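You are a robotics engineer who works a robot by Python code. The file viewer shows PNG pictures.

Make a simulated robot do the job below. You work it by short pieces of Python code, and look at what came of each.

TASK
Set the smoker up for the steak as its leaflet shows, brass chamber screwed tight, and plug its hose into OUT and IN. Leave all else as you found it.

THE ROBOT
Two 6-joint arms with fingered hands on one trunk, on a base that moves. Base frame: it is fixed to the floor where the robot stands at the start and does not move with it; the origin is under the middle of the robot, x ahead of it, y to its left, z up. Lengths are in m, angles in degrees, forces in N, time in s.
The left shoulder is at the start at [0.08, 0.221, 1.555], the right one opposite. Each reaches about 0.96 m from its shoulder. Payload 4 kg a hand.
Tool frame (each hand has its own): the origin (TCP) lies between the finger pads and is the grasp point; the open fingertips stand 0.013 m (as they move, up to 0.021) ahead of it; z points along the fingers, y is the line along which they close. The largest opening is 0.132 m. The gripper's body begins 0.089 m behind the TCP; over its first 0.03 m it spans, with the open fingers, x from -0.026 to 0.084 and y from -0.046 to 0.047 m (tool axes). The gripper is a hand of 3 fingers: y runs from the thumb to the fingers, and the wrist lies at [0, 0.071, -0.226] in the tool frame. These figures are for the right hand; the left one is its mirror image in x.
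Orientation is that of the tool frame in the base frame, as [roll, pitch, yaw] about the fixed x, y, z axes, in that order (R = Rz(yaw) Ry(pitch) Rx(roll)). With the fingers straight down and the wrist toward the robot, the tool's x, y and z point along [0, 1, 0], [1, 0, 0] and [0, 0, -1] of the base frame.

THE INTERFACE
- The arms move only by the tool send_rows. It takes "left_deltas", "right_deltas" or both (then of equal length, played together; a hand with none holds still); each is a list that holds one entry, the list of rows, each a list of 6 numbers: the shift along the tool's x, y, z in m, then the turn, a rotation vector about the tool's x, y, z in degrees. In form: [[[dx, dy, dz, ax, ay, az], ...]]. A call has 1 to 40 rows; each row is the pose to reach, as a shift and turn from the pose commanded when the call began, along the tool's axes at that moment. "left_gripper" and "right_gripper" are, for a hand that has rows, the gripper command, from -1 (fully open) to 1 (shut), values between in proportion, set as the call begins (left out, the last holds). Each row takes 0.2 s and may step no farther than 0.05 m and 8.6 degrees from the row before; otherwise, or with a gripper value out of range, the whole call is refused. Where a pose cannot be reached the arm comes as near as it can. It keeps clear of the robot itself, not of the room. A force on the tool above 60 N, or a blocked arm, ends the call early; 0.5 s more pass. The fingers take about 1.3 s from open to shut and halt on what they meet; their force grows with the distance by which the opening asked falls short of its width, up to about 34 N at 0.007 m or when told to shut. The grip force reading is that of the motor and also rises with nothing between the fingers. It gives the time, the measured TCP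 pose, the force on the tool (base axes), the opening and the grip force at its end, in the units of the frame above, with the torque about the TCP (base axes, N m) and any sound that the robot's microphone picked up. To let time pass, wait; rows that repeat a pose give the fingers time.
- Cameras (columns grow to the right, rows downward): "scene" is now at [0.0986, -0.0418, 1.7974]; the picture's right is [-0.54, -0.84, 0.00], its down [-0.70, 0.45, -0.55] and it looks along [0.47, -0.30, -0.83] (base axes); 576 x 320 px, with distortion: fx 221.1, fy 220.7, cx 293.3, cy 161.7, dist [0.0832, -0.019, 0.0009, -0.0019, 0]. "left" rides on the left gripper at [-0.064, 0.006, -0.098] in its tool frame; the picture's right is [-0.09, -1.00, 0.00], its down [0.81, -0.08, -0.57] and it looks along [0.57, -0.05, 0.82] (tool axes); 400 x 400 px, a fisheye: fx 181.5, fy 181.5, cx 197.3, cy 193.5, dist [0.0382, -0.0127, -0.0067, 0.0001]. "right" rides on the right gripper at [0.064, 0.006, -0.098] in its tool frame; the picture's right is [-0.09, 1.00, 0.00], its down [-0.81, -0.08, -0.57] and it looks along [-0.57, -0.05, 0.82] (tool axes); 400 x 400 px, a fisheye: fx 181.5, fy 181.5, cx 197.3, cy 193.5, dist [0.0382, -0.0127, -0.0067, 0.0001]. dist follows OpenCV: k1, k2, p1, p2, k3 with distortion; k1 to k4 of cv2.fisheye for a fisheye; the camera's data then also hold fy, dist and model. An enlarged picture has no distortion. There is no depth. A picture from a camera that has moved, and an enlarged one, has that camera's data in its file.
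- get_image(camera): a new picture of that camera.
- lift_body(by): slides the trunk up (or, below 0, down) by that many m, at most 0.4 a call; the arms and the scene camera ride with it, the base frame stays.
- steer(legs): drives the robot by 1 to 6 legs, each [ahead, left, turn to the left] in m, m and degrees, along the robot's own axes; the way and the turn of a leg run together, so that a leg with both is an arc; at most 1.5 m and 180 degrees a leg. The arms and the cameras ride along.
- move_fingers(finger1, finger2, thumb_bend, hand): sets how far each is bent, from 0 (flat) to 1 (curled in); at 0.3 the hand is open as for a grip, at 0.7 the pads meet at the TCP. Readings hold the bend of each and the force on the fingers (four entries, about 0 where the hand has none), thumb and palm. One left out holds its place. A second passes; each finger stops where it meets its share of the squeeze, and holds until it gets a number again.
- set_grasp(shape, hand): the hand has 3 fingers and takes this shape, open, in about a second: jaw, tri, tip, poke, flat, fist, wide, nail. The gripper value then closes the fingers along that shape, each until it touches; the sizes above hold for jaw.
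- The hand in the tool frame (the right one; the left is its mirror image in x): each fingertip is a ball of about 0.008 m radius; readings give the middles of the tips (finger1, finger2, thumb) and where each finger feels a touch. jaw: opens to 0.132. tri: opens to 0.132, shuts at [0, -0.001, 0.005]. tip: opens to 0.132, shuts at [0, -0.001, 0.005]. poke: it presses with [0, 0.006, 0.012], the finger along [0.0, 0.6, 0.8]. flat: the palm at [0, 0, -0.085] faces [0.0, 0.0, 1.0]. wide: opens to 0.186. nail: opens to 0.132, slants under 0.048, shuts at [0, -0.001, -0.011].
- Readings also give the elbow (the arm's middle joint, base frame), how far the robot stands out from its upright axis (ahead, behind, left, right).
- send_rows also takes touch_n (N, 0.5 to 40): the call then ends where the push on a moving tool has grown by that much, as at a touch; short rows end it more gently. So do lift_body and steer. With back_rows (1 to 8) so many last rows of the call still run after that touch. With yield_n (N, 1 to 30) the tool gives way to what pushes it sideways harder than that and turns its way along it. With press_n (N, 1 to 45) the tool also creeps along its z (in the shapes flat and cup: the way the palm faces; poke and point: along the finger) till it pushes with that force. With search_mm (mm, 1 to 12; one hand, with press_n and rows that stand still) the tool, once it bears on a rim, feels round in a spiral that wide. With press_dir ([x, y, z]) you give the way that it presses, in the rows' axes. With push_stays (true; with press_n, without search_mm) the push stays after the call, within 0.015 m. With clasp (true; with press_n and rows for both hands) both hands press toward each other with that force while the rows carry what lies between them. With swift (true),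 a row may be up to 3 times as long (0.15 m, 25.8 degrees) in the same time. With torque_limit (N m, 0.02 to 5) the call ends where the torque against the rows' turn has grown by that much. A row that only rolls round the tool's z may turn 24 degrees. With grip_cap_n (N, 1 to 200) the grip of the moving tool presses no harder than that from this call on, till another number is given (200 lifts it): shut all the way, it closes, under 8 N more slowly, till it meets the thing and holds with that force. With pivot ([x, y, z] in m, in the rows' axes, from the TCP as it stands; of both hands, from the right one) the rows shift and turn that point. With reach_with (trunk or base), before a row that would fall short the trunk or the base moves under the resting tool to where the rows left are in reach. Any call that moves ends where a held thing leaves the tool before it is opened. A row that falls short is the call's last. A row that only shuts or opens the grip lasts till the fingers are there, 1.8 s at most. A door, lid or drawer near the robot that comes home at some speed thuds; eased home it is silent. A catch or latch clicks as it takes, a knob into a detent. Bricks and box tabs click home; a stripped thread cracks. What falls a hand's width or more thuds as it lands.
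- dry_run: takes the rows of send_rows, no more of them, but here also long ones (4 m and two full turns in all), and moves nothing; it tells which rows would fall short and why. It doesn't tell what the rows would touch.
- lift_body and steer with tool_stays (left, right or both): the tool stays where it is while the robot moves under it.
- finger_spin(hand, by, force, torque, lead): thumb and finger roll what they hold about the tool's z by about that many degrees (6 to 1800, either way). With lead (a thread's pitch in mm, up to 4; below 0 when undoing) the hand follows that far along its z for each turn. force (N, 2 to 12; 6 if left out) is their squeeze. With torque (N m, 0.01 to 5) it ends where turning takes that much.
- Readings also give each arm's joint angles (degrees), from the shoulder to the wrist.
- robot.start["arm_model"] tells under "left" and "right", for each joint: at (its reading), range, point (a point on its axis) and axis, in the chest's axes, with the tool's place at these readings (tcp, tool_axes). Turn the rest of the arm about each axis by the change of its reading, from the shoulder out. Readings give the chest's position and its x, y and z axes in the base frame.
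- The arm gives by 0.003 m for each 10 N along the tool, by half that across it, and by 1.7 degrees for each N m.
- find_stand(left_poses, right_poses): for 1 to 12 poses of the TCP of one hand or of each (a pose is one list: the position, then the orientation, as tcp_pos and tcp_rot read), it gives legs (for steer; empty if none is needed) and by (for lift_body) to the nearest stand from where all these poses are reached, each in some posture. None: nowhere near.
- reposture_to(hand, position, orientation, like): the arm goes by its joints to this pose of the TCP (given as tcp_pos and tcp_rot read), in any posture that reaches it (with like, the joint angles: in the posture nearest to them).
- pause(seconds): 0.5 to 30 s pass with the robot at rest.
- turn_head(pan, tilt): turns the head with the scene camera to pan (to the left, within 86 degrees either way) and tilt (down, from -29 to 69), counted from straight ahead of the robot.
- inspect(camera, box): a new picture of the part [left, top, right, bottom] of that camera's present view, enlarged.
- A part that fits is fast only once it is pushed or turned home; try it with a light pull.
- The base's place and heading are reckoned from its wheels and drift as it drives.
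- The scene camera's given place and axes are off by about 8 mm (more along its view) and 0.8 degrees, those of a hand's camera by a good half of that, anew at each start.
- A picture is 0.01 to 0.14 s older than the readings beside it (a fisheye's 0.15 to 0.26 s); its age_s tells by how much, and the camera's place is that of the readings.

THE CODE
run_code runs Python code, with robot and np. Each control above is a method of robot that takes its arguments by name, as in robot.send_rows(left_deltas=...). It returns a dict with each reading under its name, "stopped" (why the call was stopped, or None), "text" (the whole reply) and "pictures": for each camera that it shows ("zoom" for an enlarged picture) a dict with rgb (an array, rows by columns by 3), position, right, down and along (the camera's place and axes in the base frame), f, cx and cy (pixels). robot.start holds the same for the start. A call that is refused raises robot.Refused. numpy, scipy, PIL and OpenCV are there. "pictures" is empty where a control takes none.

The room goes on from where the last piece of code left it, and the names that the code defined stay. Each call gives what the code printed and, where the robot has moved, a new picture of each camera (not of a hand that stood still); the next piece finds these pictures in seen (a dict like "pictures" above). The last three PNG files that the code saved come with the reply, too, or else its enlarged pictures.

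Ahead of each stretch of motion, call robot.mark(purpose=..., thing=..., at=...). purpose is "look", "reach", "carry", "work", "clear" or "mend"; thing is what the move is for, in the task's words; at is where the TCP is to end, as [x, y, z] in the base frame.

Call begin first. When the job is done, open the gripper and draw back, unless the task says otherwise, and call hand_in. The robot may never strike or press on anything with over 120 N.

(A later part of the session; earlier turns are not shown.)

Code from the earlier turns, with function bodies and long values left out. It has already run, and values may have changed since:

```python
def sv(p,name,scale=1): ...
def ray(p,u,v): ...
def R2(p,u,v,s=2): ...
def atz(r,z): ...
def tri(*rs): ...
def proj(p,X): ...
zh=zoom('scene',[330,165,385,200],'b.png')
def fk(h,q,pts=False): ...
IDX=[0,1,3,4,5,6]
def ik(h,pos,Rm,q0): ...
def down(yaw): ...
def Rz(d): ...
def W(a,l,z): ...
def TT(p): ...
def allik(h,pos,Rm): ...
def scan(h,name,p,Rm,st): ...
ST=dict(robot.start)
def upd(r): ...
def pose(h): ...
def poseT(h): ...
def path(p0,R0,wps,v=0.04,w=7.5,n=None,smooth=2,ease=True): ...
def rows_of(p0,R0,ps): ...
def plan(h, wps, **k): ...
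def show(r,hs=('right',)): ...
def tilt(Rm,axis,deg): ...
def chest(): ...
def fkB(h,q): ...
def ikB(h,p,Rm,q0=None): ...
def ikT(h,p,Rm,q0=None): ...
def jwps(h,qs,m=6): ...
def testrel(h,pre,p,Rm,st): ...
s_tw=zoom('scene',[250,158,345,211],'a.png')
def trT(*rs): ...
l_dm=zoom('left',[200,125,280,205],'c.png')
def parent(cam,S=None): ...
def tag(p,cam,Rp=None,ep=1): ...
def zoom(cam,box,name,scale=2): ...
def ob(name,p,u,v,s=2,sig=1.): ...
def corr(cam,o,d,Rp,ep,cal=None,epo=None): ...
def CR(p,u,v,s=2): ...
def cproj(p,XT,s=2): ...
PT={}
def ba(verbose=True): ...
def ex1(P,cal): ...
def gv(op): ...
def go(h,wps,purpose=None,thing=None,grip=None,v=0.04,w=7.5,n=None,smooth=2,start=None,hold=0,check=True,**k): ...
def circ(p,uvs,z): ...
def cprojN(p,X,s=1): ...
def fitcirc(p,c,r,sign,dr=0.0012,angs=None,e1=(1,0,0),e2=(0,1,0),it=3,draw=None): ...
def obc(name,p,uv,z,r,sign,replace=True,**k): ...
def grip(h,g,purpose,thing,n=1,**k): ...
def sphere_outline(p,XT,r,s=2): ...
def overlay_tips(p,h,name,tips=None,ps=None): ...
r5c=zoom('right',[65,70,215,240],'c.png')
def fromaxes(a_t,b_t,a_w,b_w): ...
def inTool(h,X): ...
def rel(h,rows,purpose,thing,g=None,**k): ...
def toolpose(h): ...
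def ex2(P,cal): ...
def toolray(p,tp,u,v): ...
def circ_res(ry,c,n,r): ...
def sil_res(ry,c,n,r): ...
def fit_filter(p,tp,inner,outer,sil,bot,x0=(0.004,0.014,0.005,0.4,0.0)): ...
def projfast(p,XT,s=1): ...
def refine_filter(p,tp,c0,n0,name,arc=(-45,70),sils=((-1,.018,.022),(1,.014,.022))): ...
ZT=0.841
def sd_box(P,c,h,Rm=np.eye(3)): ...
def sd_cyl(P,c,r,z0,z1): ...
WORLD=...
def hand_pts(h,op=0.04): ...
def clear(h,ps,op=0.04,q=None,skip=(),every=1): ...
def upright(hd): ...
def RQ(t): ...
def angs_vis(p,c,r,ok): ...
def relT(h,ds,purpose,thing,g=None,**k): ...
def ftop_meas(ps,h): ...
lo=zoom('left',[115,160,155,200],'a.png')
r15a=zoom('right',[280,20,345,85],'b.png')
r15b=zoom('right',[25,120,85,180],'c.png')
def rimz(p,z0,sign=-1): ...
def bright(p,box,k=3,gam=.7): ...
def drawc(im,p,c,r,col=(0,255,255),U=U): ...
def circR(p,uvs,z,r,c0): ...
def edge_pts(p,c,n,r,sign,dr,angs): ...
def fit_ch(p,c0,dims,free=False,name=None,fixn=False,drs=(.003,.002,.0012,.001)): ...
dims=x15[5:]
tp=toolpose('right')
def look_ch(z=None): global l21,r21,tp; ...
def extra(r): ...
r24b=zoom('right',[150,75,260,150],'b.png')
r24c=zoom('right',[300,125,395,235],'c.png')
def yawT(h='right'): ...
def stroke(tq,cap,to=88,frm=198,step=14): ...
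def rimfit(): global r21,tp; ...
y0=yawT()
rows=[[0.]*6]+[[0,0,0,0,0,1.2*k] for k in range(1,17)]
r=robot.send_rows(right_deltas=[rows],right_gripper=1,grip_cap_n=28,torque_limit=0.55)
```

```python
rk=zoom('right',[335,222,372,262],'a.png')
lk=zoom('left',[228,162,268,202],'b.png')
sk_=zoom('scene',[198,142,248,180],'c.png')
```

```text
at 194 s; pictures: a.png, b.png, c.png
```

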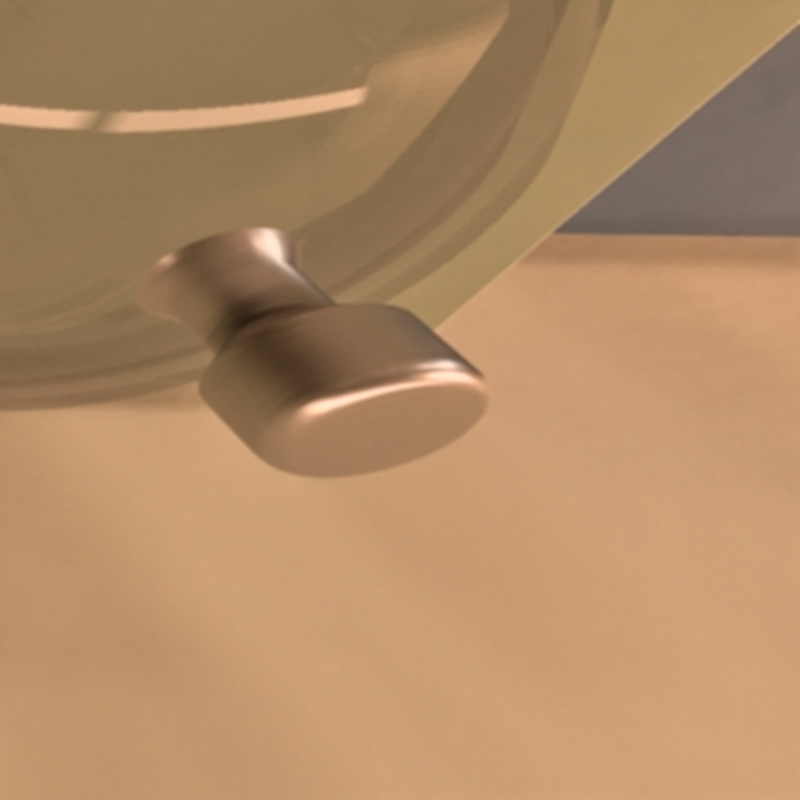

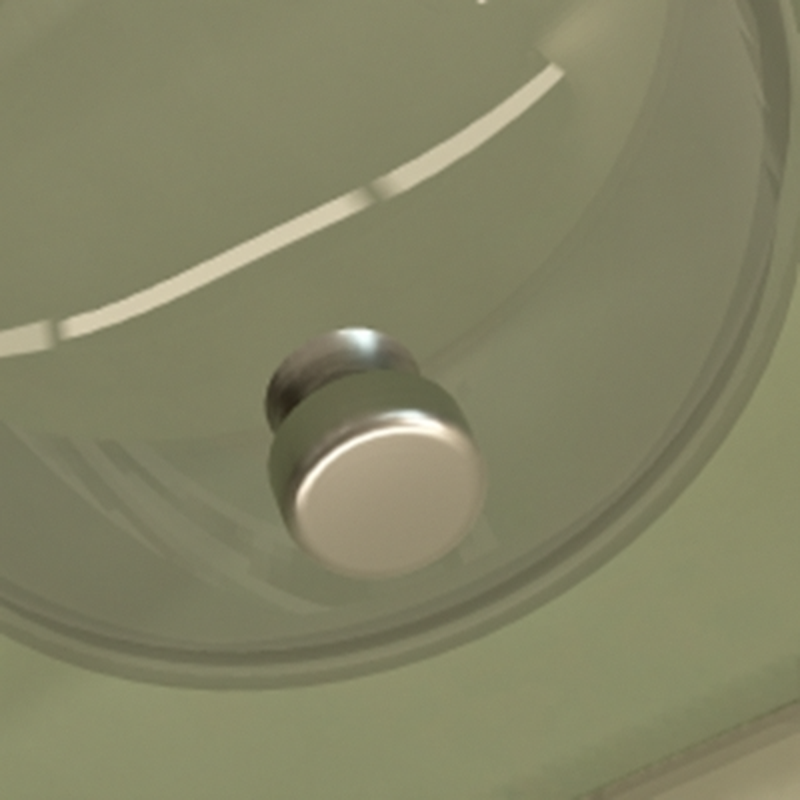

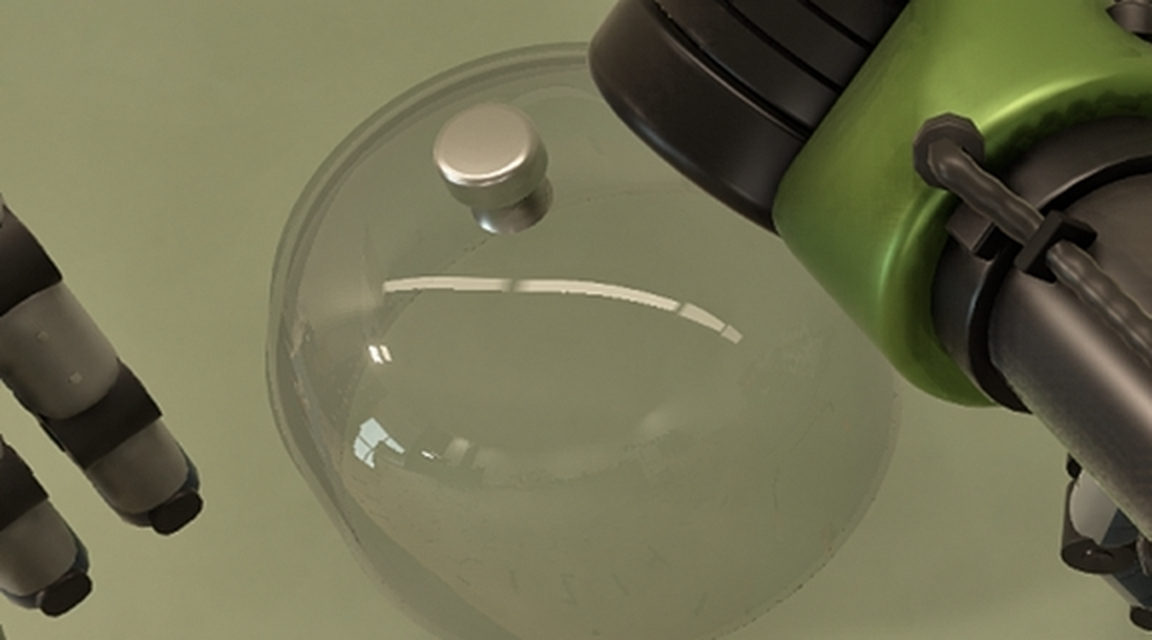

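```python
kn,er=tri(CR(rk,380,428),CR(lk,387,500),CR(sk_,486,142));print('knob top',kn,er)
kb,er=tri(CR(rk,215,272),CR(lk,342,391),CR(sk_,513,200));print('knob base',kb,er)
def onaxis(p,uv,c):
    o,d=CR(p,*uv); s=((c[:2]-o[:2])@d[:2])/(d[:2]@d[:2]); X=o+d*s; return X[2],np.linalg.norm(X[:2]-c[:2])
for n_,uv in dict(head_top_r=(488,390),head_bot_r=(415,315),head_bot_l=(200,385),head_top_l=(262,450),neck_r=(300,262),neck_r2=(332,300),neck_l=(215,352),neck_l2=(185,322),base_l=(137,296),base_r=(293,238)).items(): print(n_,onaxis(rk,uv,kn))
print('dome foot',[circ(l_dm,[(375,122),(250,148),(150,235),(95,330),(500,160),(570,220)],z) for z in(.838,.841)])
s26=zoom('scene',[288,158,344,205],'a.png')
tc=np.mean([PT['d%d'%i] for i in range(16)],0);print('tray',tc)
for z in(.90,.905,.91): print(z,circ(s_tw,[(783,33),(538,250),(780,470),(1033,260),(960,95),(610,405)],z),circ(s_tw,[(783,52),(554,250),(780,456),(1017,260),(945,105),(622,393)],z))
for yaw in(-110,-130,-150):
    print(yaw); clear('left',[((*kn[:2],.945),down(yaw)),((*kn[:2],1.10),down(yaw)),((0.87,-0.03,1.16),down(yaw)),((*tc[:2],1.10),down(yaw)),((*tc[:2],1.0),down(yaw))],skip=('dome','chamber'))
```

```text
knob top [0.8728 0.2131 0.9812] [0.002, 0.0028, 0.0029]
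knob base [0.8727 0.2134 0.9533] [0.0018, 0.0024, 0.0026]
head_top_r (np.float64(0.981963862299352), np.float64(0.014722565400882298))
head_bot_r (np.float64(0.9701774321971132), np.float64(0.015888416887280078))
head_bot_l (np.float64(0.9676296621780632), np.float64(0.010893294630427482))
head_top_l (np.float64(0.9786756305441436), np.float64(0.011018351242708576))
neck_r (np.float64(0.9574572891681582), np.float64(0.011134834201787078))
neck_r2 (np.float64(0.9639538010690288), np.float64(0.010161945838735987))
neck_l (np.float64(0.96412241711708), np.float64(0.0061196216060768705))
neck_l2 (np.float64(0.9585443493691598), np.float64(0.006104576949028701))
base_l (np.float64(0.9522226310075803), np.float64(0.008382571293857853))
base_r (np.float64(0.9540278305232672), np.float64(0.012985550998045771))
dome foot [(array([0.8701, 0.2172, 0.838 ]), 0.08228075365581365), (array([0.8685, 0.2173, 0.841 ]), 0.08177688359440573)]
tray [ 0.8079 -0.2337  0.8965]
0.9 (array([ 0.8101, -0.2346,  0.9   ]), 0.09469465990176636) (array([ 0.8086, -0.2349,  0.9   ]), 0.08785903092662066)
0.905 (array([ 0.8074, -0.2343,  0.905 ]), 0.09416933044283395) (array([ 0.8059, -0.2346,  0.905 ]), 0.08737162290143116)
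0.91 (array([ 0.8047, -0.234 ,  0.91  ]), 0.09364400098389924) (array([ 0.8032, -0.2343,  0.91  ]), 0.08688421487623685)
-110
Traceback (most recent call last):
  File "code69", line 11, in <module>
    print(yaw); clear('left',[((*kn[:2],.945),down(yaw)),((*kn[:2],1.10),down(yaw)),((0.87,-0.03,1.16),down(yaw)),((*tc[:2],1.10),down(yaw)),((*tc[:2],1.0),down(yaw))],skip=('dome','chamber'))
                ~~~~~^^^^^^^^^^^^^^^^^^^^^^^^^^^^^^^^^^^^^^^^^^^^^^^^^^^^^^^^^^^^^^^^^^^^^^^^^^^^^^^^^^^^^^^^^^^^^^^^^^^^^^^^^^^^^^^^^^^^^^^^^^^^^^^^^^^^^^^^^^^^^^^^^^^^^^^^^^^^^^^^^^^^^^^^^^^
  File "code39", line 27, in clear
    if i%every==0 or i==len(ps)-1: print(i,p.round(3),np.round(q[IDX]).astype(int),round(er,3),{k:(round(float(d.min()),3),int(d.argmin())) for k,d in D.items() if d.min()<.05})
                                           ^^^^^^^
AttributeError: 'tuple' object has no attribute 'round'. Did you mean: 'count'?
at 194 s; pictures: a.png
```

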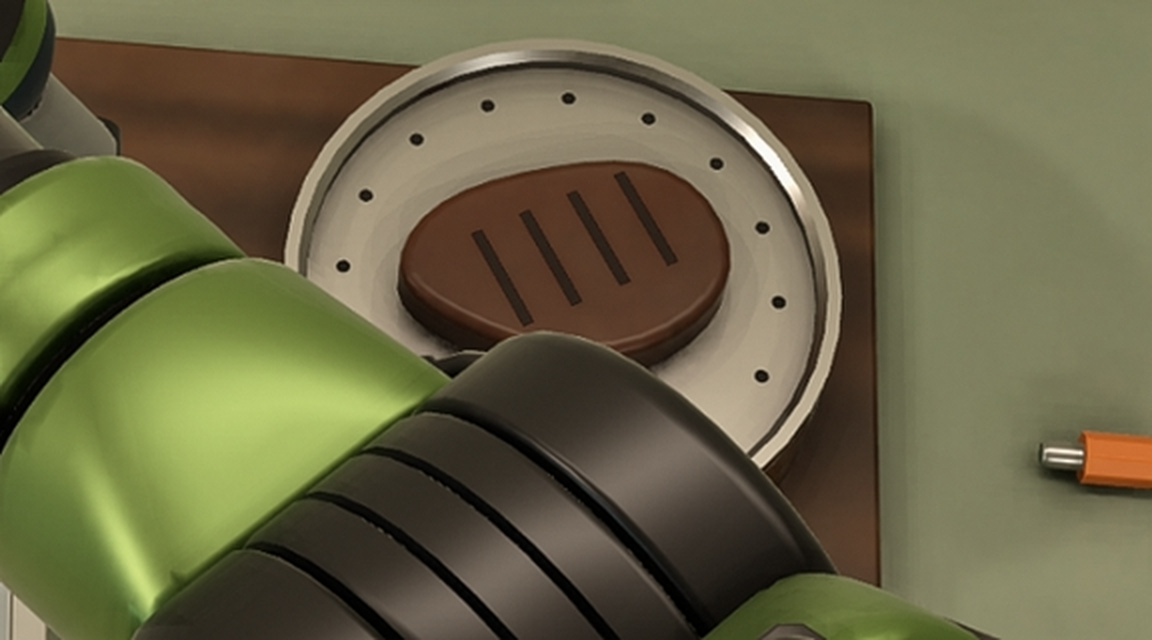

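```python
WORLD['chamber']=lambda P:sd_cyl(P,(0.753,-0.033),0.022,0.97,1.024)
WORLD['tower']=lambda P:sd_box(P,np.array([0.753,-0.033,0.914]),np.array([.043,.031,.063]))
WORLD['dome']=lambda P:sd_cyl(P,kn,0.082,ZT,0.945)
A_=lambda *x:np.array(x,float)
for yaw in(-110,-130,-150):
    print(yaw); clear('left',[(A_(*kn[:2],.965),down(yaw)),(A_(*kn[:2],1.13),down(yaw)),(A_(0.87,-0.03,1.17),down(yaw)),(A_(*tc[:2],1.10),down(yaw)),(A_(*tc[:2],1.02),down(yaw))],skip=('dome',))
# plugs
zp=0.849
print('A',[atz(CR(zh,*uv),zp) for uv in[(311,463),(357,452),(455,425),(474,414)]])
print('A r15a',[atz(CR(r15a,*uv),zp) for uv in[(155,632),(166,568),(183,408),(187,365)]])
print('B r15b',[atz(CR(r15b,*uv),zp) for uv in[(602,580),(541,519),(408,378),(372,336)]])
print('B s26',[atz(CR(s26,*uv),zp) for uv in[(1042,455),(1082,457)]])
print('A tip',tri(CR(r15a,155,632),CR(zh,311,463)),'B tip',tri(CR(r15b,602,580),CR(s26,1042,455),CR(r5c,157,198)))
# OUT
for a0 in(.708,.710,.712):
    rs=[CR(lo,332,305),CR(r24b,288,388)]
    print(a0,[o+d*(a0-o[0])/d[0] for o,d in rs])
print(tri(*rs))
```

```text
-110
0 [0.873 0.213 0.965] [  10   31   56  -37  -68 -112] 0.0 {}
1 [0.873 0.213 1.13 ] [  10   32   81  -34  -90 -127] 0.0 {}
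2 [ 0.87 -0.03  1.17] [ -15   35   82  -42 -107 -112] 0.0 {}
3 [ 0.808 -0.234  1.1  ] [ -36   37   67  -42 -111  -88] 0.0 {}
4 [ 0.808 -0.234  1.02 ] [ -36   37   54  -39 -100  -79] 0.0 {}
-130
0 [0.873 0.213 0.965] [  12   27   62  -28  -58 -134] 0.0 {}
1 [0.873 0.213 1.13 ] [  12   29   85  -24  -82 -146] 0.0 {}
2 [ 0.87 -0.03  1.17] [ -14   32   88  -36  -98 -129] 0.0 {}
3 [ 0.808 -0.234  1.1  ] [ -36   33   74  -41 -100 -105] 0.0 {}
4 [ 0.808 -0.234  1.02 ] [-36  32  63 -40 -91 -96] 0.0 {}
-150
0 [0.873 0.213 0.965] [  14   25   65  -13  -52 -160] 0.0 {}
1 [0.873 0.213 1.13 ] [  14   28   88  -10  -77 -166] 0.0 {}
2 [ 0.87 -0.03  1.17] [ -12   29   93  -26  -90 -145] 0.0 {}
3 [ 0.808 -0.234  1.1  ] [ -35   29   81  -36  -90 -122] 0.0 {}
4 [ 0.808 -0.234  1.02 ] [ -35   27   70  -36  -80 -114] 0.0 {}
A [array([ 0.483 , -0.4014,  0.849 ]), array([ 0.482 , -0.4141,  0.849 ]), array([ 0.4808, -0.442 ,  0.849 ]), array([ 0.4821, -0.4482,  0.849 ])]
A r15a [array([ 0.484 , -0.4029,  0.849 ]), array([ 0.4828, -0.415 ,  0.849 ]), array([ 0.4825, -0.4411,  0.849 ]), array([ 0.4825, -0.4472,  0.849 ])]
B r15b [array([ 0.7806, -0.4065,  0.849 ]), array([ 0.7811, -0.419 ,  0.849 ]), array([ 0.7809, -0.4444,  0.849 ]), array([ 0.7803, -0.451 ,  0.849 ])]
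B s26 [array([ 0.7802, -0.4041,  0.849 ]), array([ 0.7805, -0.4177,  0.849 ])]
A tip (array([ 0.4834, -0.4024,  0.8476]), [0.0005, 0.0005]) B tip (array([ 0.782 , -0.4055,  0.8466]), [0.0012, 0.0009, 0.0003])
0.708 [array([ 0.708 , -0.0319,  0.9164]), array([ 0.708 , -0.0338,  0.9264])]
0.71 [array([ 0.71  , -0.0381,  0.9071]), array([ 0.71  , -0.0352,  0.9094])]
0.712 [array([ 0.712 , -0.0443,  0.8978]), array([ 0.712 , -0.0366,  0.8924])]
(array([ 0.7094, -0.0351,  0.9116]), [0.0003, 0.0003])
at 194 s; pictures: none, as the robot has not moved
```

```python
WORLD['rib']=lambda P:np.maximum(np.abs(P[:,1]+0.008)-.003,(P[:,0]-0.668)*0.95+(P[:,2]-0.843)*0.31)
WORLD['dome']=lambda P:sd_cyl(P,tc,0.082,ZT,0.99)
WORLD['board']=lambda P:sd_box(P,np.array([0.81,-0.159,0.846]),np.array([.11,.186,.006]))
WORLD['inbox']=lambda P:sd_box(P,np.array([0.712,-0.234,0.872]),np.array([.015,.034,.02]))
def plugR(head,roll,pitch):
    """plug points along heading `head`; hand leans back by pitch, and to the plug's right by roll"""
    Rm=tilt(tilt(down(90),(0,1,0),-pitch),(1,0,0),roll); return Rz(head)@Rm
print(plugR(0,40,10))
OUT=A_(0.7095,-0.034,0.911); IN=A_(0.697,-0.2345,0.875)
def clr(h,p,Rm,st,op=0.016,q0=[-30,10,0,80,-10,-90,-70],skip=()):
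    ch=A_(st[0]+.004,st[1],st[2]); q,er=ik(h,p-ch,Rm,q0); J=fk(h,q,1)[2]+ch; L=hand_pts(h,op)
    P=np.r_[p+L[:,:3]@Rm.T,np.linspace(J[3],J[5],7)]; rad=np.r_[L[:,3],np.linspace(.065,.045,7)]
    D={k:f(P)-rad for k,f in WORLD.items() if k not in skip}
    print(np.round(q[IDX]).astype(int),round(er,3),{k:(round(float(d.min()),3),int(d.argmin())) for k,d in D.items() if d.min()<.03})
for st in[(0.14,-0.31,1.47),(0.16,-0.29,1.50)]:
    print('stand',st)
    for pitch in(0,8):
        print('pick',pitch,end=' ');clr('right',A_(0.483,-0.436,0.854),plugR(90,0,pitch),st,q0=[-30,-10,0,100,-10,-50,-150])
        for roll in(30,45,60):
            Rm=plugR(0,roll,pitch);print('OUT',roll,pitch,end=' ');clr('right',OUT-[.021,0,0]-.005*Rm[:,2],Rm,st)
            print('   pre',end=' ');clr('right',OUT-[.04,0,0]-.005*Rm[:,2],Rm,st)
        for roll in(0,15):
            Rm=plugR(0,roll,pitch);print('IN',roll,pitch,end=' ');clr('right',IN-[.021,0,0]-.005*Rm[:,2],Rm,st)
```

```text
[[-0.9848  0.      0.1736]
 [ 0.1116  0.766   0.633 ]
 [-0.133   0.6428 -0.7544]]
stand (0.14, -0.31, 1.47)
pick 0 [ -26  -26  116  -20  -55 -147] 0.0 {'table': (0.0, 0)}
OUT 30 0 [-43  56  14  -7 -78 -45] 0.0 {'leaflet': (0.003, 19), 'tower': (-0.005, 6), 'chamber': (0.017, 7), 'rib': (0.024, 0)}
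   pre [-45  47  33  -7 -87 -45] 0.0 {'leaflet': (-0.013, 19), 'tower': (0.015, 6), 'rib': (0.006, 0)}
OUT 45 0 [-39  40  42   4 -79 -51] 0.0 {'leaflet': (0.011, 19), 'tower': (-0.005, 6), 'chamber': (0.017, 6), 'rib': (0.025, 0)}
   pre [-41  36  49   4 -82 -50] 0.0 {'leaflet': (-0.005, 19), 'tower': (0.015, 6), 'rib': (0.007, 0)}
OUT 60 0 [-35  34  46  17 -69 -59] 0.0 {'leaflet': (0.029, 19), 'tower': (-0.005, 6), 'chamber': (0.019, 6), 'dome': (0.019, 21), 'rib': (0.025, 0), 'board': (0.029, 10)}
   pre [-37  30  52  17 -72 -57] 0.0 {'leaflet': (0.016, 19), 'tower': (0.015, 6), 'rib': (0.007, 0)}
IN 0 0 [ -39   36   46  -32 -107  -54] 0.0 {'leaflet': (0.029, 23), 'table': (0.026, 0), 'tray': (0.02, 5), 'dome': (0.021, 13), 'board': (0.018, 4), 'inbox': (-0.002, 5)}
IN 15 0 [ -34   27   63  -21 -103  -59] 0.0 {'table': (0.022, 8), 'tray': (0.019, 5), 'dome': (0.021, 14), 'board': (0.022, 4), 'inbox': (0.001, 5)}
pick 8 [ -18  -28  117   -8  -49 -156] 0.0 {'table': (-0.002, 0)}
OUT 30 8 [-46  44  38 -11 -86 -39] 0.0 {'leaflet': (-0.021, 22), 'tower': (0.001, 5), 'chamber': (0.025, 6), 'rib': (0.023, 0)}
   pre [-47  40  46 -11 -89 -38] 0.0 {'leaflet': (-0.032, 22), 'tower': (0.02, 5), 'rib': (0.005, 0)}
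OUT 45 8 [-41  34  52   0 -79 -43] 0.0 {'leaflet': (0.0, 19), 'tower': (0.001, 5), 'chamber': (0.023, 6), 'rib': (0.024, 0)}
   pre [-43  31  57  -1 -81 -42] 0.0 {'leaflet': (-0.016, 19), 'tower': (0.02, 5), 'rib': (0.006, 0)}
OUT 60 8 [-38  28  56  13 -67 -49] 0.0 {'leaflet': (0.015, 19), 'tower': (0.001, 5), 'chamber': (0.026, 6), 'rib': (0.025, 0)}
   pre [-39  25  61  12 -69 -48] 0.0 {'leaflet': (0.003, 19), 'tower': (0.02, 5), 'rib': (0.007, 0)}
IN 0 8 [ -41   30   56  -35 -107  -50] 0.0 {'leaflet': (0.021, 23), 'table': (0.024, 0), 'tray': (0.02, 4), 'board': (0.019, 4), 'inbox': (0.001, 5)}
IN 15 8 [ -36   22   70  -24 -101  -53] 0.0 {'table': (0.022, 8), 'tray': (0.02, 4), 'board': (0.023, 8), 'inbox': (0.001, 4)}
stand (0.16, -0.29, 1.5)
pick 0 [ -24  -29  113  -20  -48 -148] 0.0 {'table': (0.0, 0)}
OUT 30 0 [-43  45  32  -7 -84 -45] 0.0 {'leaflet': (0.003, 19), 'tower': (-0.005, 6), 'chamber': (0.017, 7), 'rib': (0.024, 0)}
   pre [-45  40  41  -7 -88 -45] 0.0 {'leaflet': (-0.013, 19), 'tower': (0.015, 6), 'rib': (0.006, 0)}
OUT 45 0 [-39  35  47   4 -78 -52] 0.0 {'leaflet': (0.011, 19), 'tower': (-0.005, 6), 'chamber': (0.017, 6), 'rib': (0.025, 0)}
   pre [-40  31  53   4 -81 -50] 0.0 {'leaflet': (-0.005, 19), 'tower': (0.015, 6), 'rib': (0.007, 0)}
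OUT 60 0 [-35  30  49  18 -68 -60] 0.0 {'leaflet': (0.029, 19), 'tower': (-0.005, 6), 'chamber': (0.019, 6), 'dome': (0.019, 21), 'rib': (0.025, 0), 'board': (0.029, 10)}
   pre [-36  26  55  17 -69 -58] 0.0 {'leaflet': (0.016, 19), 'tower': (0.015, 6), 'rib': (0.007, 0)}
IN 0 0 [ -39   31   50  -31 -106  -53] 0.0 {'leaflet': (0.029, 23), 'table': (0.026, 0), 'tray': (0.02, 5), 'dome': (0.021, 13), 'board': (0.018, 4), 'inbox': (-0.002, 5)}
IN 15 0 [ -33   23   65  -21 -101  -58] 0.0 {'table': (0.022, 8), 'tray': (0.019, 5), 'dome': (0.021, 14), 'board': (0.022, 4), 'inbox': (0.001, 5)}
pick 8 [ -14  -31  113   -4  -42 -161] 0.0 {'table': (-0.002, 0)}
OUT 30 8 [-46  38  45 -11 -86 -39] 0.0 {'leaflet': (-0.021, 22), 'tower': (0.001, 5), 'chamber': (0.025, 6), 'rib': (0.023, 0)}
   pre [-47  34  51 -11 -88 -38] 0.0 {'leaflet': (-0.032, 22), 'tower': (0.02, 5), 'rib': (0.005, 0)}
OUT 45 8 [-41  29  56   0 -77 -43] 0.0 {'leaflet': (0.0, 19), 'tower': (0.001, 5), 'chamber': (0.023, 6), 'rib': (0.024, 0)}
   pre [-43  26  60  -1 -79 -42] 0.0 {'leaflet': (-0.016, 19), 'tower': (0.02, 5), 'rib': (0.006, 0)}
OUT 60 8 [-37  24  57  13 -65 -50] 0.0 {'leaflet': (0.015, 19), 'tower': (0.001, 5), 'chamber': (0.026, 6), 'rib': (0.025, 0)}
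   pre [-38  21  62  13 -66 -49] 0.0 {'leaflet': (0.003, 19), 'tower': (0.02, 5), 'rib': (0.007, 0)}
IN 0 8 [ -41   25   58  -35 -105  -49] 0.0 {'leaflet': (0.021, 23), 'table': (0.024, 0), 'tray': (0.02, 4), 'board': (0.019, 4), 'inbox': (0.001, 5)}
IN 15 8 [-35  18  71 -24 -99 -53] 0.0 {'table': (0.022, 8), 'tray': (0.02, 4), 'board': (0.023, 8), 'inbox': (0.001, 4)}
at 194 s; pictures: none, as the robot has not moved
```

```python
r=rel('right',[(0,0,0),(0,0,-.012),(0,0,-.032),(0,0,-.05)],'clear','brass chamber',g=gv(0.056),grip_cap_n=200)
pr,Rr=poseT('right');pl,Rl=poseT('left')
Rw=[((0.74,-0.11,1.065),down(120)),((0.64,-0.26,1.04),down(155)),((0.54,-0.325,0.99),down(180))]
RL=down(-128)
Lw=[((0.80,0.212,1.19),RL),((0.868,0.213,1.10),RL),((kn[0],kn[1],1.02),RL)]
psr=path(pr,Rr,Rw,n=17);psl=path(pl,Rl,Lw,n=17)
clear('right',psr,every=3,op=.056,skip=('dome',));clear('left',psl,every=3,op=.06,skip=('dome',))
a=dict(left_deltas=[rows_of(pl,Rl,psl)],right_deltas=[rows_of(pr,Rr,psr)])
d=robot.dry_run(**a)['text'];print(d)
if d.startswith('every'):
    robot.mark(purpose='reach',thing='dome',at=W(kn[0],kn[1],1.02).tolist())
    r=robot.send_rows(**a,left_gripper=gv(0.052));show(r,('left','right'))
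    l27=zoom('left',[140,100,260,220],'a.png');tpl=toolpose('left')
    s27=zoom('scene',[250,158,345,211],'b.png')
```

```text
stopped: None t 196.1 []
right T [ 0.7502 -0.0318  1.048 ] y [-0.0837  0.9965 -0.0035] z [ 0.0072 -0.0029 -1.    ] F [-0.5805 -0.5595 -0.2   ] M [-0.0339 -0.0292 -0.02  ] open 0.0561 grip 0.2 q [-44.4, 41.9, 0.0, 49.9, -33.7, -115.6, -58.3]
[[0.0108, 0.0359, 0.0048], [-0.0113, 0.0358, 0.0049], [-0.0004, -0.0367, 0.0042]] [0.0, 0.1, 0.0, 0.1, 0.1, 0.0] None
0 [ 0.749 -0.042  1.05 ] [ -44   40   54  -35 -115  -63] 0.009 {'chamber': (0.014, 4), 'rib': (0.03, 27)}
3 [ 0.742 -0.091  1.061] [ -41   29   74  -41 -112  -85] 0.0 {'leaflet': (0.049, 2), 'chamber': (0.024, 4), 'rib': (0.044, 28)}
6 [ 0.713 -0.151  1.058] [ -39   16   93  -42 -105 -103] 0.0 {'leaflet': (0.012, 2)}
9 [ 0.667 -0.219  1.047] [ -35    2  110  -37  -94 -119] 0.0 {}
12 [ 0.615 -0.276  1.027] [ -30  -13  122  -29  -81 -134] 0.0 {}
15 [ 0.552 -0.317  0.996] [ -24  -28  127  -19  -64 -150] 0.0 {}
16 [ 0.54  -0.325  0.99 ] [ -22  -31  127  -17  -60 -154] 0.0 {}
0 [0.682 0.208 1.227] [  17   14  130  -21 -108 -160] 0.0 {'rib': (0.024, 24)}
3 [0.74  0.21  1.209] [  15   18  119  -23 -102 -156] 0.0 {'rib': (0.026, 24)}
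6 [0.795 0.212 1.185] [  13   23  107  -24  -95 -151] 0.0 {'rib': (0.028, 24)}
9 [0.836 0.213 1.142] [  12   25   95  -24  -87 -147] 0.0 {'rib': (0.028, 24)}
12 [0.864 0.213 1.091] [  12   27   83  -25  -78 -142] 0.0 {'rib': (0.028, 24)}
15 [0.872 0.213 1.032] [  12   26   74  -26  -69 -137] 0.0 {'rib': (0.027, 24)}
16 [0.873 0.213 1.02 ] [  12   26   72  -27  -68 -136] 0.0 {'rib': (0.027, 24)}
every row is in reach
left fingertips at the last pose, as now bent (base frame): [[0.832, -0.045, 1.014], [0.847, -0.064, 1.014], [0.957, 0.037, 1.016]]
right fingertips at the last pose, as now bent (base frame): [[0.408, -0.452, 0.984], [0.414, -0.429, 0.984], [0.481, -0.458, 0.985]]
stopped: None t 200.5 []
left T [0.8726 0.2135 1.0203] y [-0.6157 -0.788  -0.0017] z [-0.0003  0.0024 -1.    ] F [ 0.0736 -0.2908  0.1   ] M [-0.0025  0.0097  0.    ] open 0.051 grip 0.1 q [11.8, 26.1, 0.0, 72.1, -26.5, -67.6, -136.7]
right T [ 0.5412 -0.3273  0.9896] y [-1.     -0.     -0.0017] z [ 0.0017 -0.0017 -1.    ] F [0.1682 0.5583 0.1   ] M [-0.0388 -0.0098 -0.03  ] open 0.0561 grip 0.0 q [-22.3, -30.8, 0.0, 127.4, -16.7, -59.7, -153.9]
at 201 s; pictures: scene, right, left, a.png, b.png
```

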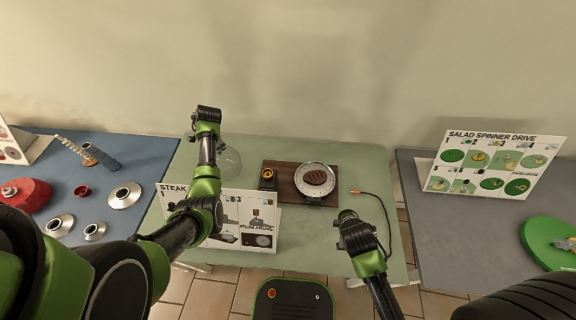

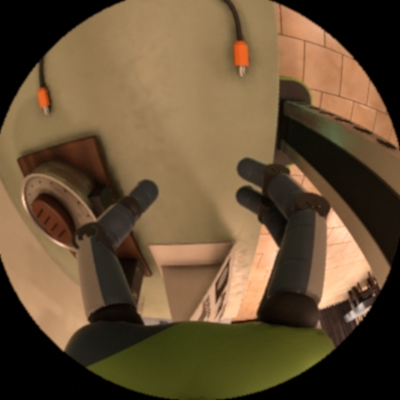

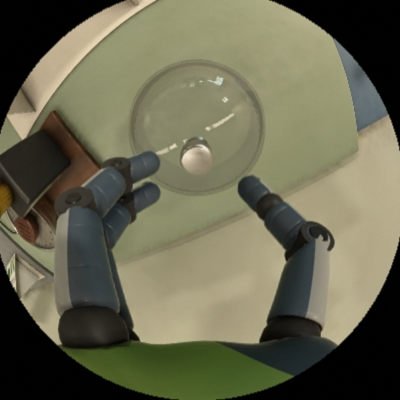

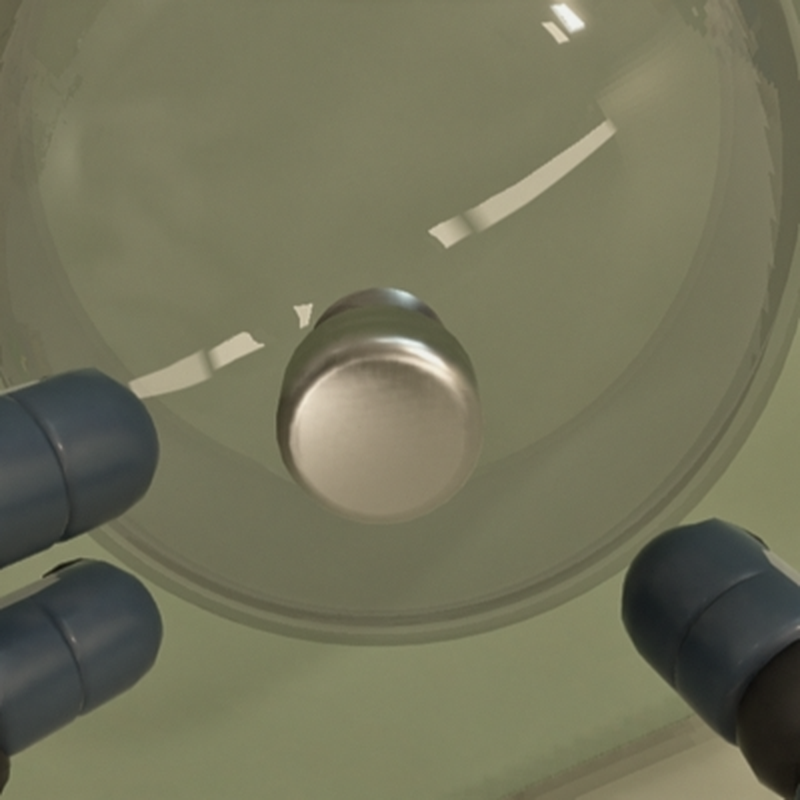

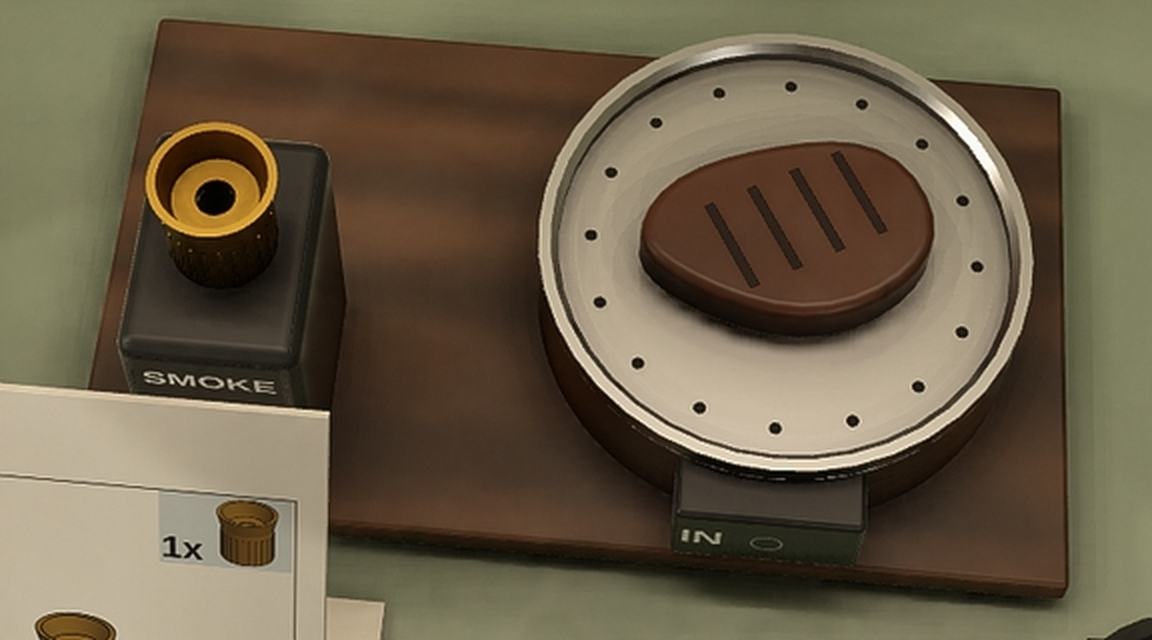

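```python
WORLD['rib']=lambda P:np.maximum(np.maximum(np.abs(P[:,1]+0.008)-.003,(P[:,0]-0.668)*0.95+(P[:,2]-0.843)*0.31),P[:,2]-1.045)
k2,er=tri(CR(l27,382,434),CR(lk,387,500));print(k2,er,tpl[1].T@(k2-tpl[0]))
k3,er=tri(CR(l27,382,434),CR(lk,387,500),CR(rk,380,428),CR(sk_,486,142));print(k3,er,tpl[1].T@(k3-tpl[0]))
print(circ(l27,[(277,425),(483,430),(380,524),(305,497),(455,497)],.979))
lt_=zoom('left',[120,130,280,230],'a.png');overlay_tips(lt_,'left','a.png',ps=tpl)
ld=zoom('left',[120,50,275,205],'b.png')
```

```text
[0.8736 0.2147 0.9842] [0.0003, 0.0003] [-0.0013 -0.0026  0.035 ]
[0.8738 0.2137 0.9806] [0.0011, 0.0022, 0.0024, 0.0033] [-0.0005 -0.0019  0.0387]
(array([0.8755, 0.2134, 0.979 ]), 0.014327679235905673)
129.8883287767266 318.53204060214705
142.77609866514726 467.3603005979361
609.6745233181673 436.76397433817124
at 201 s; pictures: a.png, b.png
```

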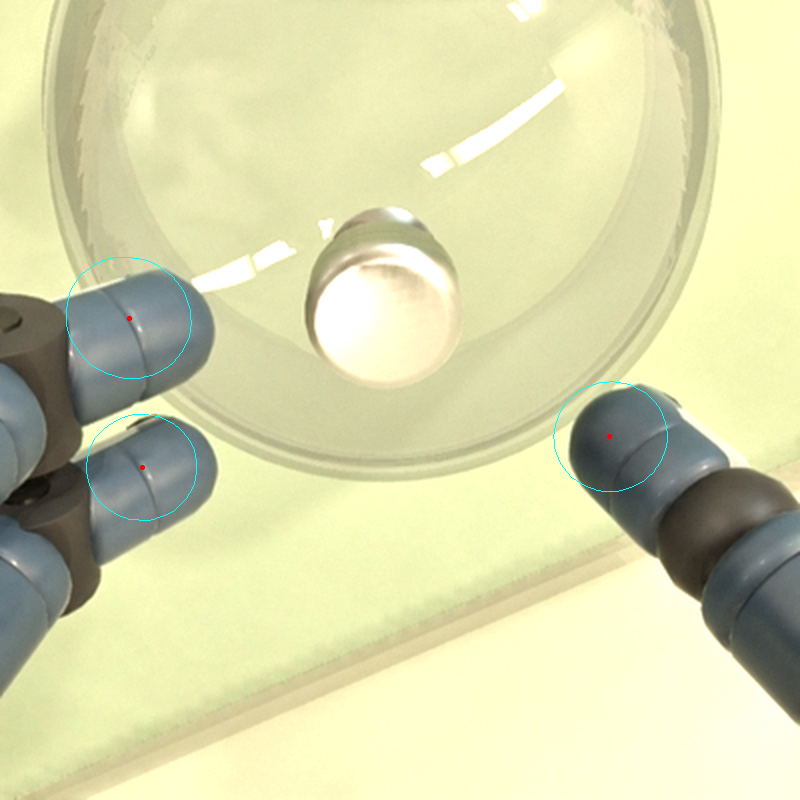

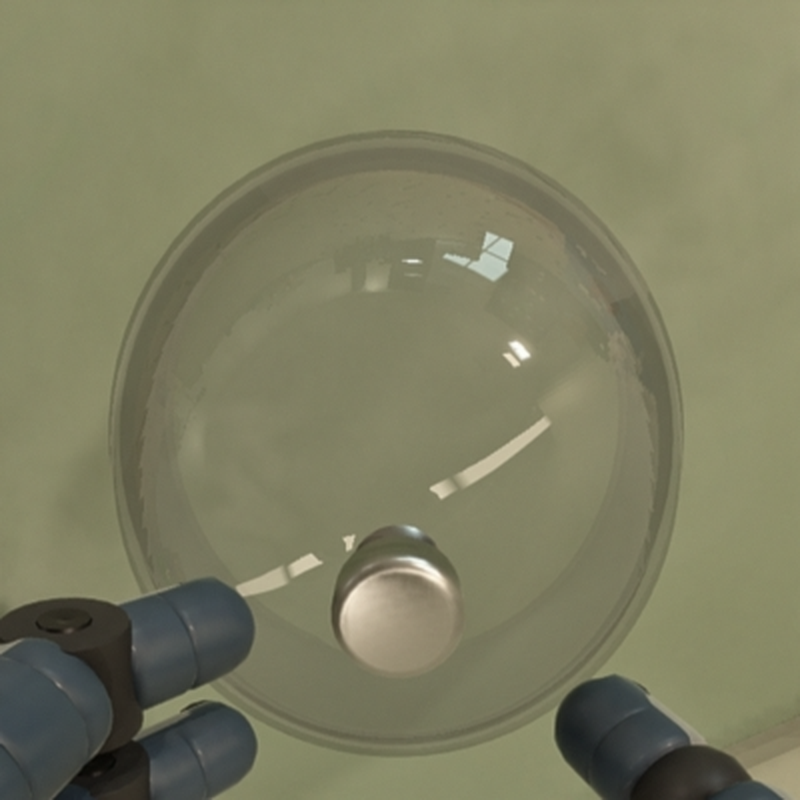

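```python
r=rel('left',[(-.0015*f,-.0005*f,z) for f,z in[(.5,.012),(1,.027),(1,.04),(1,.047),(1,.05)]],'reach','dome')
r=grip('left',1,'reach','dome',n=2,grip_cap_n=22);print(r.get('left_touch'))
l28=zoom('left',[130,120,270,260],'a.png')
```

```text
stopped: None t 201.9 []
left T [0.8719 0.2139 0.9699] y [-0.6157 -0.788  -0.0017] z [-0.0003  0.0024 -1.    ] F [0.3142 0.389  0.4   ] M [ 0.0025 -0.0097  0.02  ] open 0.051 grip 0.1 q [11.9, 26.5, 0.0, 62.9, -28.5, -59.8, -132.4]
[[-0.012, 0.033, 0.0048], [0.0125, 0.0329, 0.0048], [-0.0006, -0.0357, 0.004]] [0.0, 0.0, 0.0, 0.0, 0.0, 0.0] None
stopped: None t 203.7 []
left T [0.8729 0.2129 0.9713] y [-0.617  -0.7869  0.0035] z [-0.0022 -0.0027 -1.    ] F [-1.8384 -1.703   5.    ] M [-0.1069  0.0555 -0.01  ] open 0.0211 grip 3.1 q [11.9, 26.7, 0.0, 63.0, -28.2, -60.2, -132.6]
[[-0.0117, 0.0223, 0.0044], [0.0115, 0.0117, 0.0049], [-0.0005, -0.02, 0.0042]] [2.7, 3.8, 0.0, 0.0, 0.6, 0.1]
[[-0.0067, 0.0214, 0.0135], [0.0109, 0.0102, 0.0125], [-0.001, -0.0139, -0.0021]]
at 204 s; pictures: scene, left, a.png
```

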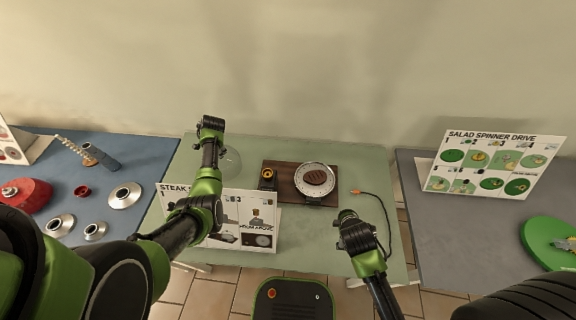

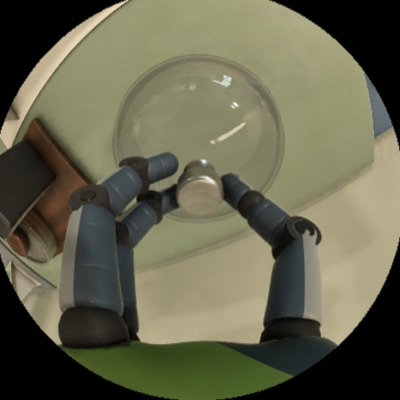

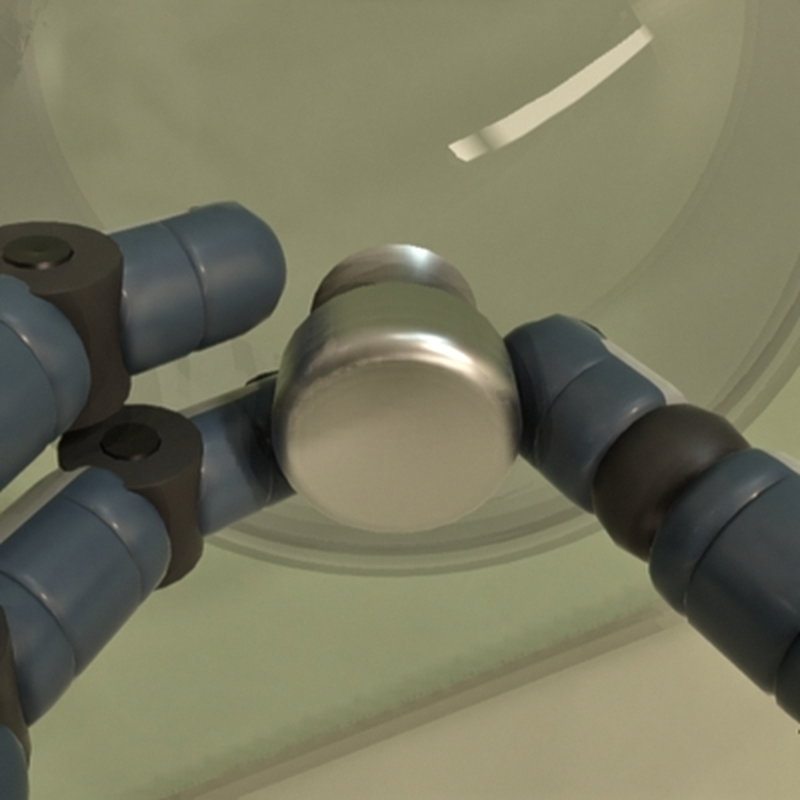

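```python
r=rel('left',[(0,0,-.002)]*5,'reach','dome',g=1)
l28=zoom('left',[130,120,270,260],'a.png')
```

```text
stopped: None t 205.0 []
left T [0.8718 0.2139 0.9712] y [-0.617  -0.7869  0.0052] z [-0.0032 -0.0041 -1.    ] F [ 0.3387  0.292  -1.2   ] M [-0.0994 -0.0148  0.    ] open 0.0167 grip 15.7 q [12.0, 26.4, 0.0, 63.4, -28.1, -60.2, -132.7]
[[-0.0126, 0.0133, 0.003], [0.0121, 0.0093, 0.0042], [-0.0004, -0.0154, 0.0019]] [4.6, 14.4, 0.1, 0.0, 16.0, 0.1] [[-0.0083, 0.0125, 0.0045], [0.01, 0.009, 0.0057], [-0.0012, -0.0126, -0.0001]]
at 205 s; pictures: scene, left, a.png
```

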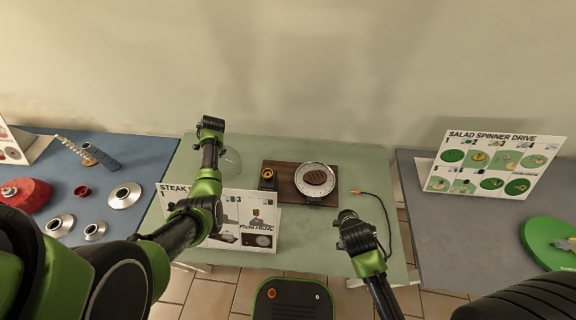

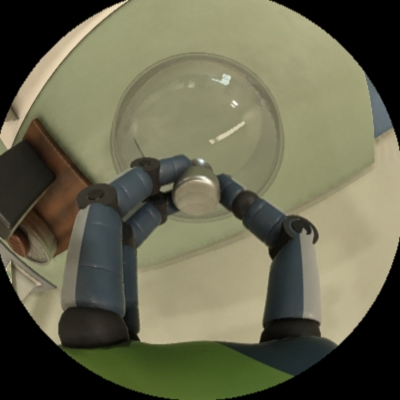

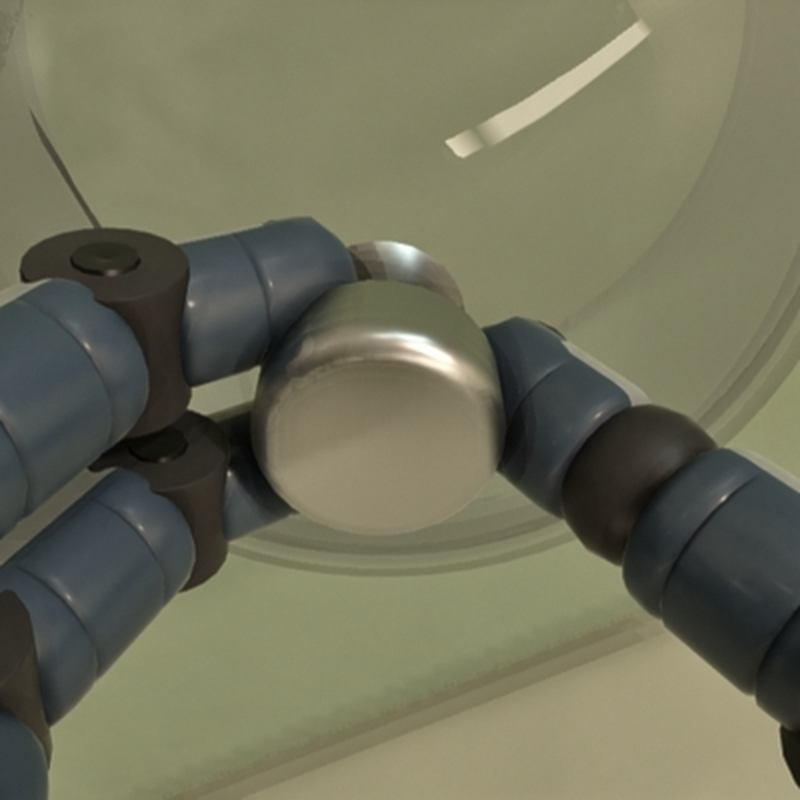

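```python
r=rel('left',[(0,0,-z) for z in(.003,.008,.014,.02,.02,.02)],'carry','dome');print(r.get('left_mean force'))
l29=zoom('left',[130,120,270,260],'a.png')
l29b=zoom('left',[100,40,295,235],'b.png');tpl=toolpose('left')
```

```text
stopped: None t 206.3 []
left T [0.8714 0.2128 0.9905] y [-0.617  -0.7869  0.0017] z [-0.0025 -0.0003 -1.    ] F [-1.0676  0.1425 -2.2   ] M [-0.0218  0.0048  0.02  ] open 0.0158 grip 21.7 q [11.8, 26.1, 0.0, 67.4, -27.5, -63.3, -134.3]
[[-0.0126, 0.0133, 0.003], [0.0123, 0.0089, 0.0052], [-0.0004, -0.0154, 0.0019]] [7.2, 18.5, 0.1, 0.1, 24.1, 0.1] [[-0.0093, 0.0127, 0.0025], [0.0075, 0.0091, 0.0046], [-0.001, -0.013, 0.001]]
[0.23, 0.1, -1.86]
at 206 s; pictures: scene, left, a.png, b.png
```

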